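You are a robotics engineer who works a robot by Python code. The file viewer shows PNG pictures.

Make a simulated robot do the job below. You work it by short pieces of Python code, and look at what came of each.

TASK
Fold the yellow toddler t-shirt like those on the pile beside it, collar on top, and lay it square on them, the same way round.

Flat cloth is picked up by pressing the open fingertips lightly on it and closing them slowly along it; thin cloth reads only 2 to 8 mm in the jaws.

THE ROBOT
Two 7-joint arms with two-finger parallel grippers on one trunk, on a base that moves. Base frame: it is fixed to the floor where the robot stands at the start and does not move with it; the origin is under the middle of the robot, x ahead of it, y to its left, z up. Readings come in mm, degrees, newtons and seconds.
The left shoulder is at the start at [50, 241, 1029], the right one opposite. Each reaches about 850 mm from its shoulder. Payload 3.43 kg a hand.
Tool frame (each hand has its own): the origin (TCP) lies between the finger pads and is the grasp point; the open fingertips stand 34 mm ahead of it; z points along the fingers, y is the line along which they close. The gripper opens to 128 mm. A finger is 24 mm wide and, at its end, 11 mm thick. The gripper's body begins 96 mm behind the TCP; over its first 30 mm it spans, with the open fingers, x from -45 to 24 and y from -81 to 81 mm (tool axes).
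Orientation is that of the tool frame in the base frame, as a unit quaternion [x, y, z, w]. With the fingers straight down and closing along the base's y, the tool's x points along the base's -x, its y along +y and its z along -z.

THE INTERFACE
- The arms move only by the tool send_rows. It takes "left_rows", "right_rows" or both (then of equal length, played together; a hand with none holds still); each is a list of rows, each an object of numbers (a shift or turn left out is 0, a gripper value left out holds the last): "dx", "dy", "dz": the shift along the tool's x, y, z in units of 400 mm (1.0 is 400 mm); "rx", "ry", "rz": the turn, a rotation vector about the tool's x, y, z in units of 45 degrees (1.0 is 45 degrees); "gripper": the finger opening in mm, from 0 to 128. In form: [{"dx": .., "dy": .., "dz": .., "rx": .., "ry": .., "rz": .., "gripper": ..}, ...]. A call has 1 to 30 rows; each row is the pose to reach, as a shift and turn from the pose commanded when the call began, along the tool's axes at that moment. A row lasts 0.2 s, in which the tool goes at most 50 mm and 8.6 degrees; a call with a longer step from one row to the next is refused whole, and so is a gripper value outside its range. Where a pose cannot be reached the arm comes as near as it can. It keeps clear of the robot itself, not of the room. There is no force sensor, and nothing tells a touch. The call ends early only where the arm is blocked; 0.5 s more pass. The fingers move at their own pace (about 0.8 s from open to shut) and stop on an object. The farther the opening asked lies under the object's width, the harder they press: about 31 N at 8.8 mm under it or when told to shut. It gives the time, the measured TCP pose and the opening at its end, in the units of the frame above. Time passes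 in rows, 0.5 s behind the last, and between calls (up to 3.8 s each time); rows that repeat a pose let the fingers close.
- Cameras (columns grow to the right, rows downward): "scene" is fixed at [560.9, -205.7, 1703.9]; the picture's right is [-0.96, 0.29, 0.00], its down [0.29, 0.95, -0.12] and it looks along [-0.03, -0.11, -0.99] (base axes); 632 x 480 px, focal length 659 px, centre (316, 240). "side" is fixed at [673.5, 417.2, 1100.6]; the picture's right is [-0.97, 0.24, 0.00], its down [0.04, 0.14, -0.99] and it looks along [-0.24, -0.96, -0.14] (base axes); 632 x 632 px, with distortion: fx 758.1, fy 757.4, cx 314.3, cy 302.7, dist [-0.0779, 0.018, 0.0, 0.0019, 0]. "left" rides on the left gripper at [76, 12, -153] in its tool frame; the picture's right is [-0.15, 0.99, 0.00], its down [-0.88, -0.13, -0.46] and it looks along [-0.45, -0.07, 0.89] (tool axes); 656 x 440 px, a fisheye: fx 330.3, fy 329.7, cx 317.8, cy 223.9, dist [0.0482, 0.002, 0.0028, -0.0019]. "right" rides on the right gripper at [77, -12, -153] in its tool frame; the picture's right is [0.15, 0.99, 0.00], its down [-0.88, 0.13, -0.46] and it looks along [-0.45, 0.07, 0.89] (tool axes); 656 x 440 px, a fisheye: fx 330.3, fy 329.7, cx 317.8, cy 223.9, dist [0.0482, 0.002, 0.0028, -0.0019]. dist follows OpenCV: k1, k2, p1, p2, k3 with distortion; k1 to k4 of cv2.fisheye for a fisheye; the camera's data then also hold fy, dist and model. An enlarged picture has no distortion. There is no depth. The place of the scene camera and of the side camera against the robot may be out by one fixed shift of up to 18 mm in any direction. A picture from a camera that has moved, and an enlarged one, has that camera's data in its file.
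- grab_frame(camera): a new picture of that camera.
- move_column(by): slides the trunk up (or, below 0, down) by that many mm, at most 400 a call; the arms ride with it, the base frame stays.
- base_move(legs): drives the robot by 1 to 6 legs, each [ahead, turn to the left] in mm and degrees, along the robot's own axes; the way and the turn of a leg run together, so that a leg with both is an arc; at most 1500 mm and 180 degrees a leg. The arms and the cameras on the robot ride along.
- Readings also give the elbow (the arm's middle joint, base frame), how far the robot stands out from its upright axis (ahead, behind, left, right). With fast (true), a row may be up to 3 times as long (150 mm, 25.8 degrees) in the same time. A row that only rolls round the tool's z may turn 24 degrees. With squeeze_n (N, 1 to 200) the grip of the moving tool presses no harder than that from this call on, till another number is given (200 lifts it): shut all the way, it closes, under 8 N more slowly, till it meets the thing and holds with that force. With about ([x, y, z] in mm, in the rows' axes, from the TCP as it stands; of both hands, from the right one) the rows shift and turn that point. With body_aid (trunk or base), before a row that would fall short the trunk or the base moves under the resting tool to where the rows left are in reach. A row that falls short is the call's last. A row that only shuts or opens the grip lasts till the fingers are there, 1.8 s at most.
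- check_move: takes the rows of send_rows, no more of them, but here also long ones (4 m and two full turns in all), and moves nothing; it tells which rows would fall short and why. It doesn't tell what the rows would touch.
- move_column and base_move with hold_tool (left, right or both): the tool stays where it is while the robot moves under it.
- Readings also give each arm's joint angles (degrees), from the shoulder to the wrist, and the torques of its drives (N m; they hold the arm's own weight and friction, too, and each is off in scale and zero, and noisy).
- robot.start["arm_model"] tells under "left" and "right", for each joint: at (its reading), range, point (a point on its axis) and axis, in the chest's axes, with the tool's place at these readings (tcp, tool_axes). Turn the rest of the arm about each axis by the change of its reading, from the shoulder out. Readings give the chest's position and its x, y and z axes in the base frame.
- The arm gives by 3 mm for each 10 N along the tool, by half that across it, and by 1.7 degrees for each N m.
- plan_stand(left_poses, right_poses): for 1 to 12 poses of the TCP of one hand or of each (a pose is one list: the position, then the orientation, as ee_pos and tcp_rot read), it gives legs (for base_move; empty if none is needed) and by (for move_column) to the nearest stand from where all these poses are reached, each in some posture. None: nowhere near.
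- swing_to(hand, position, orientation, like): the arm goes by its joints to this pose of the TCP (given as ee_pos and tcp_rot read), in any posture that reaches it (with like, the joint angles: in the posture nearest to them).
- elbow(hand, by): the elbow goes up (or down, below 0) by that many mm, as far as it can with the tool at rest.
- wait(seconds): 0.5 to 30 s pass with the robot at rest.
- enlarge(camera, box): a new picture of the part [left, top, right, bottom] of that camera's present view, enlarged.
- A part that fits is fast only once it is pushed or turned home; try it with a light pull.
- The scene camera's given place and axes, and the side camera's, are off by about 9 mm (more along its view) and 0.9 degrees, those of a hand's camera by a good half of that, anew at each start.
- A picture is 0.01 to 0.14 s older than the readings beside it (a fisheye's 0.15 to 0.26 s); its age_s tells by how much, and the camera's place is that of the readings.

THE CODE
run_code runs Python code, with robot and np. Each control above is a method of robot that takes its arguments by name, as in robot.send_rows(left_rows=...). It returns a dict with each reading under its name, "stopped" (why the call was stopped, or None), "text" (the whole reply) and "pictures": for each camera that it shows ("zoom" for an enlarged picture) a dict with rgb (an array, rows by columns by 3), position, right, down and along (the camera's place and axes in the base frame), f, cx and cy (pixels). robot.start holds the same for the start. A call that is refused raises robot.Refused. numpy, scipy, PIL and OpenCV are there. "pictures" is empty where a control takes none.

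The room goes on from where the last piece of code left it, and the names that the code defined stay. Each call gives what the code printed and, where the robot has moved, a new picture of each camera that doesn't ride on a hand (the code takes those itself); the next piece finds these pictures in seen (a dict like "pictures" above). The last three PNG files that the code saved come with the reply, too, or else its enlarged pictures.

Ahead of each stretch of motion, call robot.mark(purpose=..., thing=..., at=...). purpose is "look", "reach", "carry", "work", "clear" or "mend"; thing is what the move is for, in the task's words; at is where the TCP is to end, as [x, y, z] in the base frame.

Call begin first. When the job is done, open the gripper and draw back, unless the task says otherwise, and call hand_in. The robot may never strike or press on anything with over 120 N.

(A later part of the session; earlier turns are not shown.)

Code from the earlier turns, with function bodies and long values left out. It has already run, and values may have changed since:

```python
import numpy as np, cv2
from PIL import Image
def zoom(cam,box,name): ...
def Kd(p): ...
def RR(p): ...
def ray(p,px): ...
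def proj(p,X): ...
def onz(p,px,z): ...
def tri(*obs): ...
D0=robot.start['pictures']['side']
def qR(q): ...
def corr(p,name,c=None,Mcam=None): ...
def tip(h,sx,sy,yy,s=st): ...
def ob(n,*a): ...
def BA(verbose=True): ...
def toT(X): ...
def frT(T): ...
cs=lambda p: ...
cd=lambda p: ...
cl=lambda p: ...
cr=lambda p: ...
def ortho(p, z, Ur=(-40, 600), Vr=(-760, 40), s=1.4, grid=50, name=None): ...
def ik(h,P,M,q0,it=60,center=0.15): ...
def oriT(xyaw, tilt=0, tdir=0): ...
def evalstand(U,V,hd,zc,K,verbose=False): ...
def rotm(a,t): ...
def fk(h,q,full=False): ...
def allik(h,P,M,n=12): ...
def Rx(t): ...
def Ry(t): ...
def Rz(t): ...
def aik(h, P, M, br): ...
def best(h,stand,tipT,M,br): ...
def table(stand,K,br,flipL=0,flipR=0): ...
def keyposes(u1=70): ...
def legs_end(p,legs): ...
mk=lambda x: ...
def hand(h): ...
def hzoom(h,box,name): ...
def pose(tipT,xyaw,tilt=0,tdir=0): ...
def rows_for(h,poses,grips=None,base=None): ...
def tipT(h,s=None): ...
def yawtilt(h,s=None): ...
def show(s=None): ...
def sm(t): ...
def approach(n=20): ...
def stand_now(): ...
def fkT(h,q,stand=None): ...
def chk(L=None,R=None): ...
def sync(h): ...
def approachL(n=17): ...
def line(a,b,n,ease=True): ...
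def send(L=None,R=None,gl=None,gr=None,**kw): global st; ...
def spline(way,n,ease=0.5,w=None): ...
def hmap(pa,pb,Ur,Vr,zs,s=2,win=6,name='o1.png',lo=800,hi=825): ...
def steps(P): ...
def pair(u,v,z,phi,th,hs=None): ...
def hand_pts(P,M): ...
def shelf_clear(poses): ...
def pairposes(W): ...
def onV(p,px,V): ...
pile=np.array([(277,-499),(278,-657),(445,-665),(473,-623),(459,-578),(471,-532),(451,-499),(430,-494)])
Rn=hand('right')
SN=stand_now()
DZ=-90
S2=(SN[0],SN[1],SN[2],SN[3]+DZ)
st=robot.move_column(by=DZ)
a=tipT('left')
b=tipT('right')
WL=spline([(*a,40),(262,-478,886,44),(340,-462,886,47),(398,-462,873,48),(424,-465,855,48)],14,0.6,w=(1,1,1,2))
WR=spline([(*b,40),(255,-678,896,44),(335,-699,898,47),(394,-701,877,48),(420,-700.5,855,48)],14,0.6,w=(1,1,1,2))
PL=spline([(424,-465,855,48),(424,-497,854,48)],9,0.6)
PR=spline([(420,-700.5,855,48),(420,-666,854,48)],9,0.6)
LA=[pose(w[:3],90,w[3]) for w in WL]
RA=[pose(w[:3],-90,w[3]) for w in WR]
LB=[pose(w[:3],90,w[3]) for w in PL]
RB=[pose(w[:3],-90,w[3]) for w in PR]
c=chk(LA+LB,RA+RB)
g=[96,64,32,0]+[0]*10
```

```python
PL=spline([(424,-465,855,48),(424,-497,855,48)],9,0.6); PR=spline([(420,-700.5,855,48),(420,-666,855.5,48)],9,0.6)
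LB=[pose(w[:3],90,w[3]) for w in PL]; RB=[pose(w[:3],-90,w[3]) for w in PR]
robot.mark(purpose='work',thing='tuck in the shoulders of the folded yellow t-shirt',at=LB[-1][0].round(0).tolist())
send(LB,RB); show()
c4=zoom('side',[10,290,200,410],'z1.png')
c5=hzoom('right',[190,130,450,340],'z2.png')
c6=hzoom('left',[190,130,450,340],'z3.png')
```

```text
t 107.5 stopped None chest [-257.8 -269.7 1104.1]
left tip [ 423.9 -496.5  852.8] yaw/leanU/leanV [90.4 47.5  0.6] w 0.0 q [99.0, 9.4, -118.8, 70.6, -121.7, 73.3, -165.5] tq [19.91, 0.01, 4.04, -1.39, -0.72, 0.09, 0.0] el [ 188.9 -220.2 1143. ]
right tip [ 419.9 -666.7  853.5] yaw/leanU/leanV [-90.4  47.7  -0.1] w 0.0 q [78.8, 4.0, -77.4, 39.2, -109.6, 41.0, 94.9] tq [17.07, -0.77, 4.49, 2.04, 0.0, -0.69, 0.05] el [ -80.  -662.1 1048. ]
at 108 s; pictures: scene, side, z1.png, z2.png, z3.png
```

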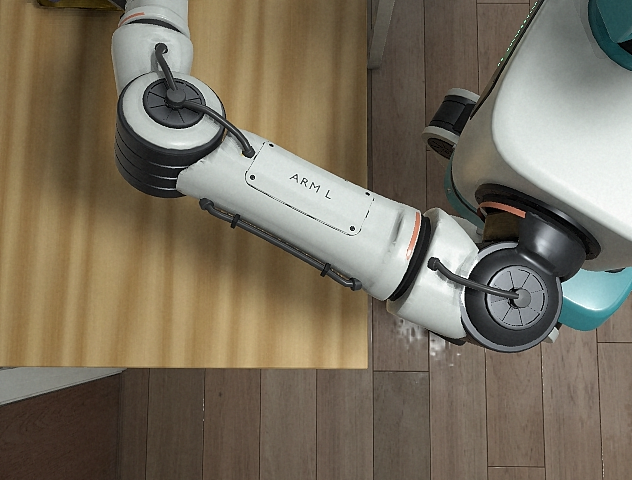

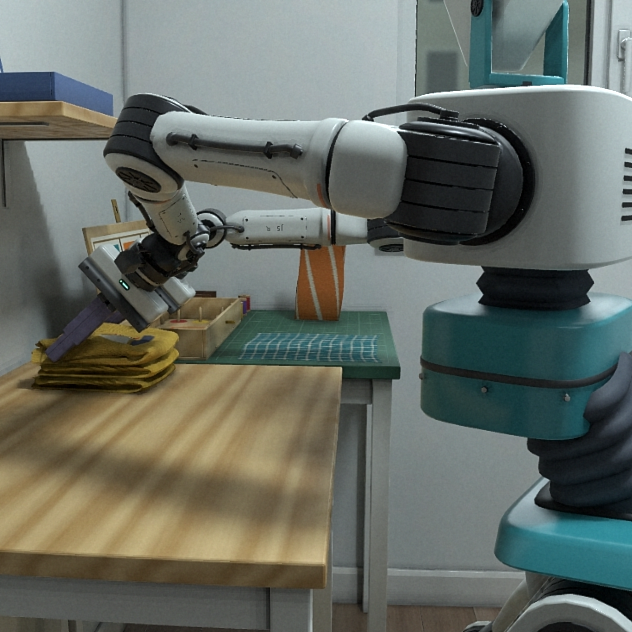

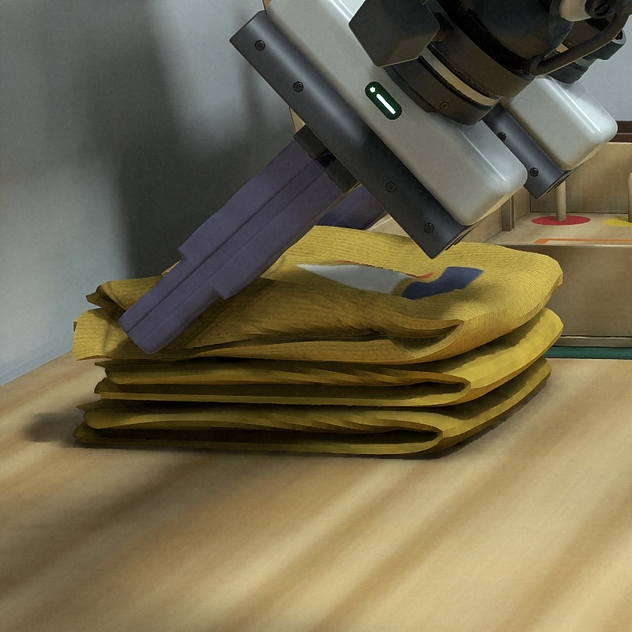

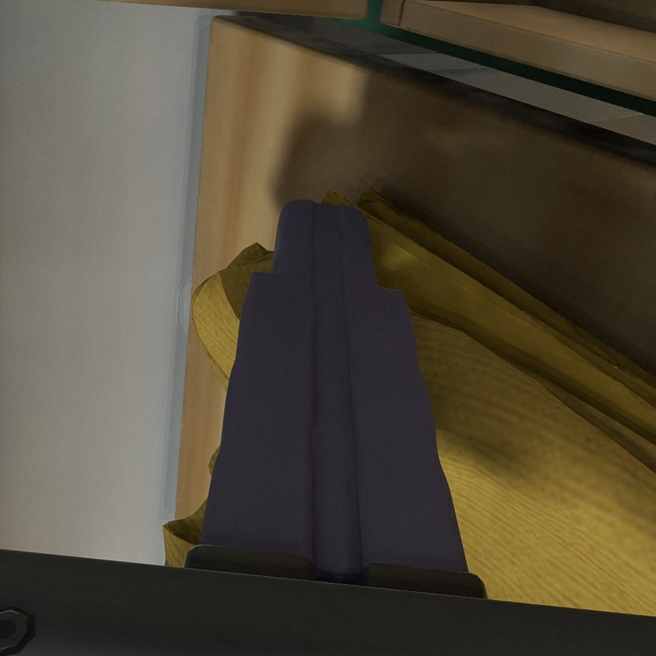

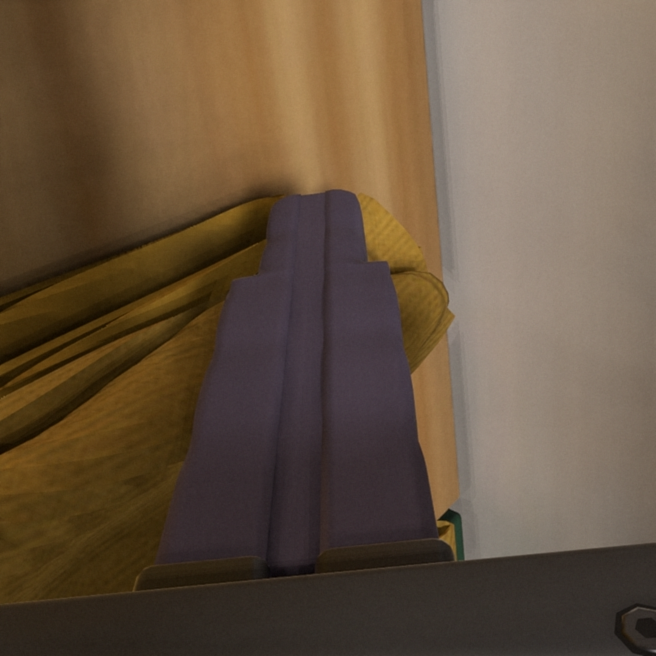

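```python
WL=spline([(424,-497,855,48),(423.5,-476,857,48),(408,-465,876,48),(330,-474,928,46),(205,-505,965,42)],20,0.75,w=(1,2,1,2))
WR=spline([(420,-666,855.5,48),(419.5,-690,857.5,48),(404,-699,878,48),(325,-686,930,46),(205,-652,965,42)],20,0.75,w=(1,2,1,2))
LA=[pose(w[:3],90,w[3]) for w in WL]; RA=[pose(w[:3],-90,w[3]) for w in WR]
g=[0]*12+[15,40,65,90,110,128,128,128]
for a,b,gg in list(zip(WL,WR,g))[::2]: print(a,b,gg)
c=chk(LA,RA); print(c,shelf_clear(LA),shelf_clear(RA))
if c.startswith('every'):
    robot.mark(purpose='clear',thing='folded yellow t-shirt on the pile',at=LA[-1][0].round(0).tolist())
    send(LA,RA,g,g); show()
    c4=zoom('side',[10,290,200,410],'z1.png')
    c5=hzoom('right',[170,70,420,320],'z2.png')
    c6=hzoom('left',[210,80,460,330],'z3.png')
```

```text
[ 424.  -493.7  855.    48. ] [ 420.  -669.5  855.5   48. ] 0
[ 423.8 -483.   855.8   48. ] [ 419.9 -680.9  856.1   48. ] 0
[ 419.  -469.6  863.3   48. ] [ 417.2 -693.6  861.2   48. ] 0
[ 395.4 -465.5  887.2   47.9] [ 393.4 -698.4  887.8   47.9] 0
[ 360.5 -469.5  912.    46.9] [ 359.1 -693.   912.3   47. ] 0
[ 322.8 -475.2  931.1   45.8] [ 321.4 -685.3  931.5   45.9] 0
[ 287.3 -482.1  945.1   44.7] [ 286.2 -677.   945.3   44.8] 15
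[ 254.9 -490.2  955.5   43.7] [ 254.2 -668.   955.7   43.8] 65
[ 228.2 -497.8  961.7   42.8] [ 227.9 -659.7  961.8   42.8] 110
[ 210.  -503.4  964.5   42.2] [ 210.  -653.7  964.5   42.2] 128
every row is in reach 97 98
t 112.0 stopped None chest [-257.8 -269.7 1102.7]
left tip [ 205.  -505.4  964.3] yaw/leanU/leanV [90.1 42.   0. ] w 128.0 q [115.0, 2.8, -103.8, 96.5, -102.0, 97.7, -148.9] tq [16.16, 3.02, 4.36, -1.5, -0.58, 0.32, -0.04] el [ 150.3 -240.7 1230. ]
right tip [ 204.8 -653.   964.1] yaw/leanU/leanV [-90.3  41.9  -0.1] w 128.0 q [87.8, 42.1, -75.8, 105.9, -110.9, 67.3, 124.9] tq [12.97, 0.16, 7.69, -0.18, -0.36, -0.56, -0.02] el [-232.8 -793.  1098. ]
at 112 s; pictures: scene, side, z1.png, z2.png, z3.png
```

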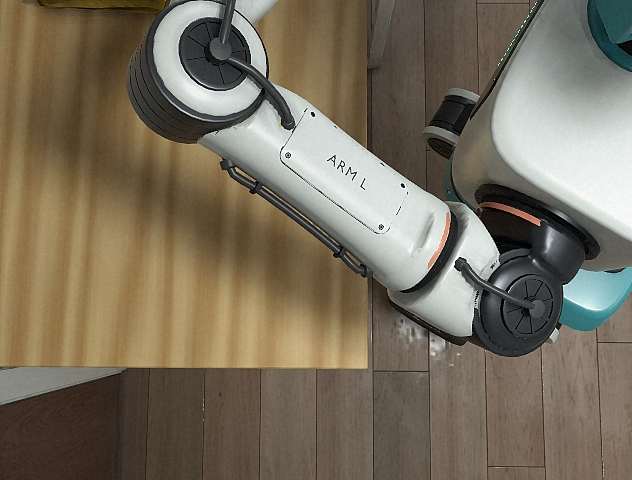

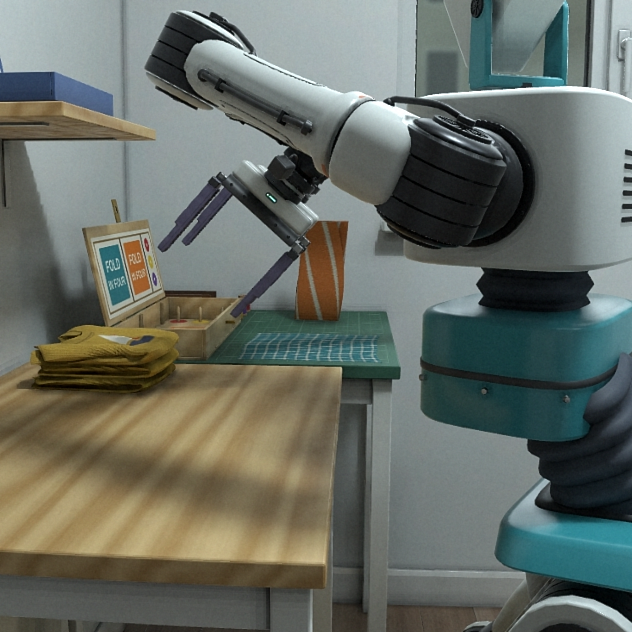

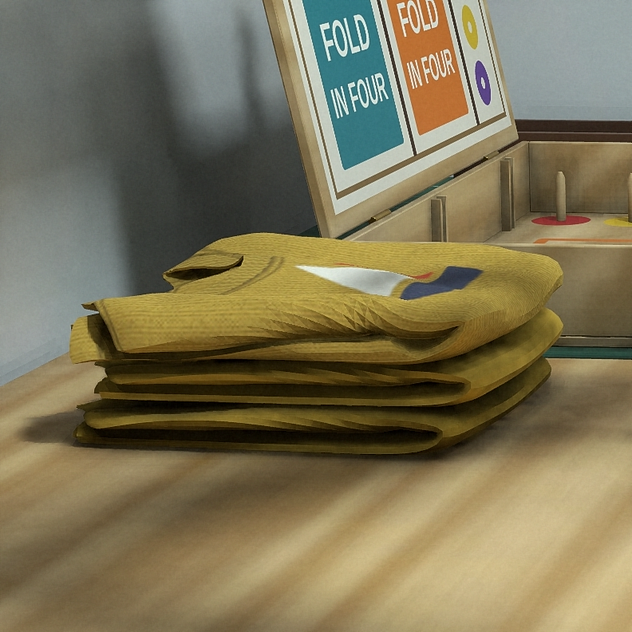

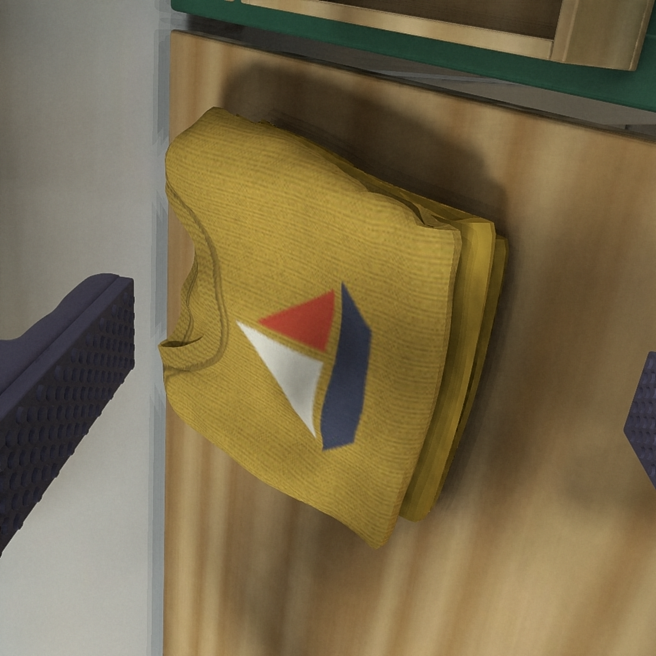

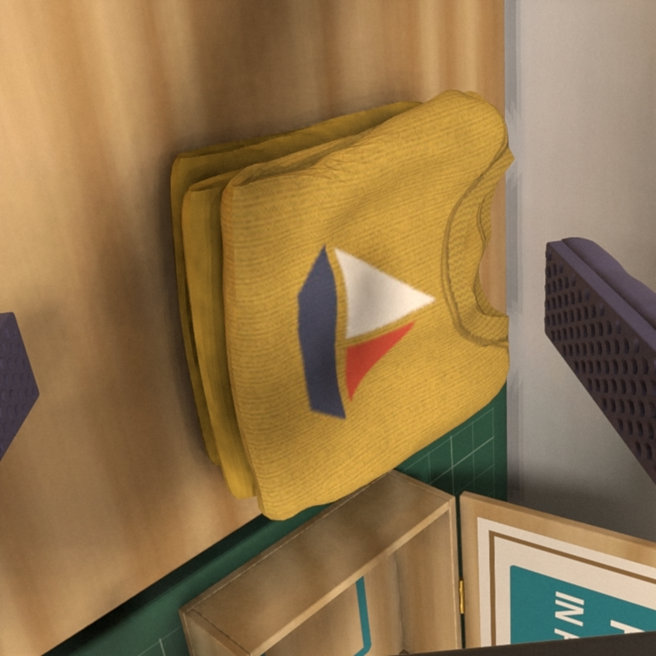

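```python
for n,o in [('sail',[(cd(c4),(295,265)),(cr(c5),(236,320)),(cl(c6),(437,299))]),('neck L',[(cd(c4),(83,305)),(cr(c5),(159,346)),(cl(c6),(514,158))]),('neck R',[(cd(c4),(163,274)),(cl(c6),(509,318))]),('sh L',[(cl(c6),(452,90)),(cd(c4),(122,350))])]:
    X,e=tri(*o); print(n,toT(X),e)
print('sh R',toT(onz(cr(c5),(215,107),850)))
pile2=pile+[-7,0]
ims=[]
for p in (cl(c6),cr(c5)):
    im=ortho(p,850,Ur=(240,520),Vr=(-720,-440),s=2.2,grid=20)
    cv2.polylines(im,[np.round(np.c_[(-440-pile2[:,1])*2.2,(520-pile2[:,0])*2.2]).astype(np.int32)],True,(255,0,255),1); ims.append(im)
Image.fromarray(np.hstack(ims)).save('o1.png')
# anything else moved? compare with the first side picture
n_=robot.grab_frame(camera='side')['pictures']['side']['rgb']
Image.fromarray(np.vstack([D0['rgb'][190:420,0:420],n_[190:420,0:420]])).resize((840,920)).save('z2.png')
```

```text
sail [ 382.4 -582.2  869.9] [1.4, 1.1, 2.0]
neck L [ 466.4 -533.   858.8] [1.0, 0.9, 1.5]
neck R [ 468.2 -630.3  854. ] [1.0, 1.0]
sh L [ 431.4 -492.4  846.2] [1.5, 1.5]
sh R [ 433.1 -674.8  850. ]
at 112 s; pictures: o1.png, z2.png
```

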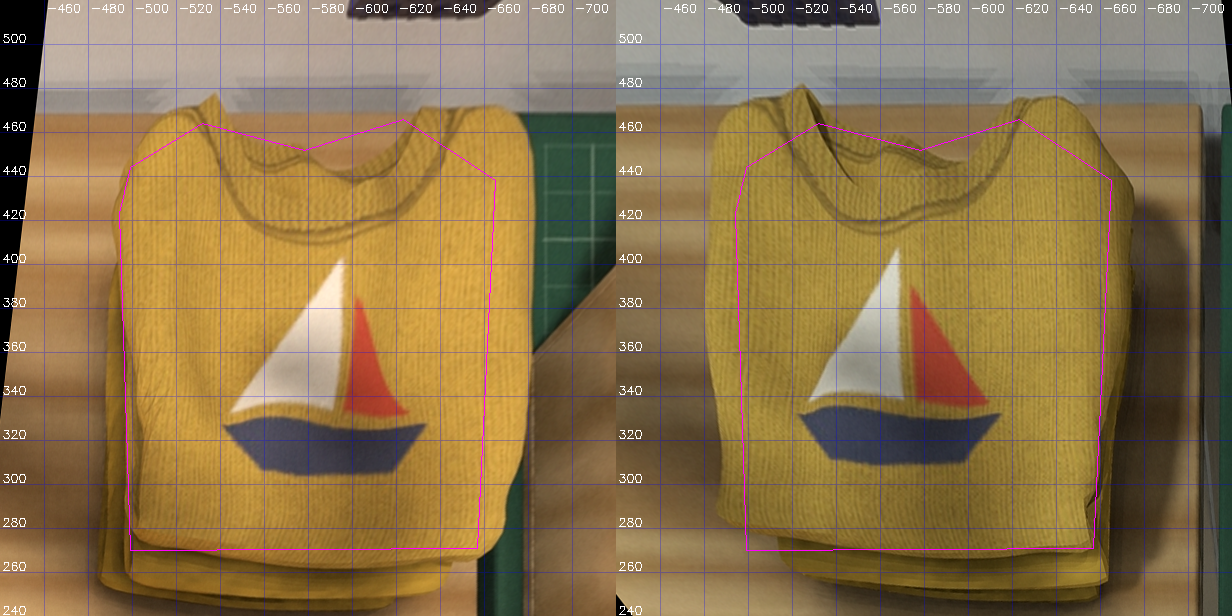

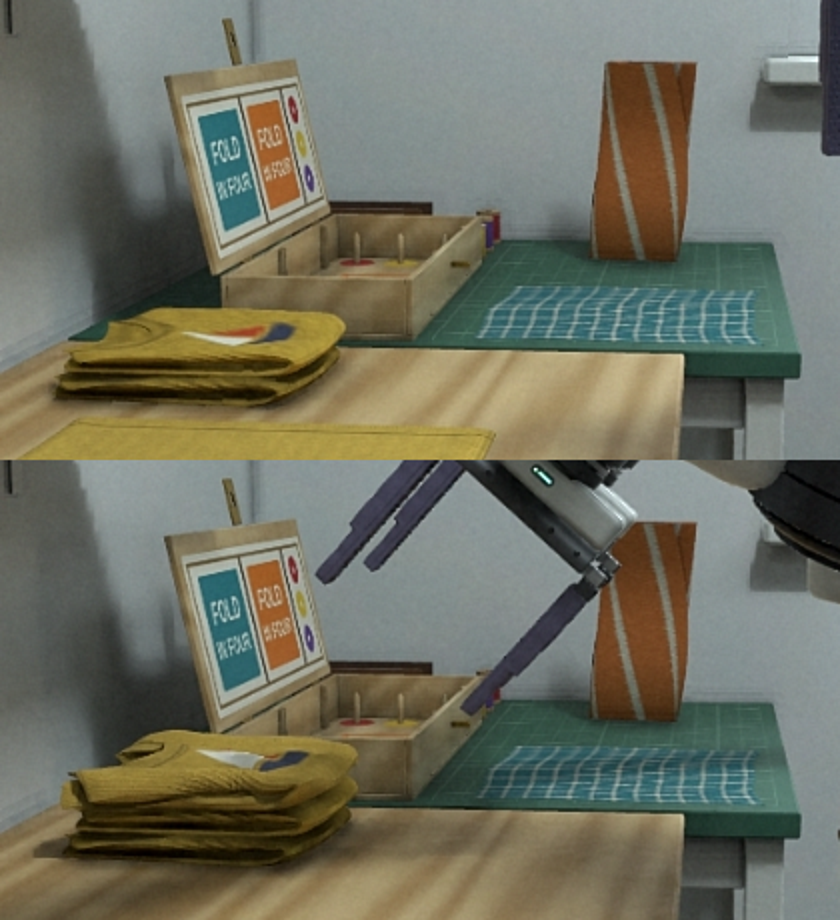

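Request:
hand_in()

```text
Handed in.
```

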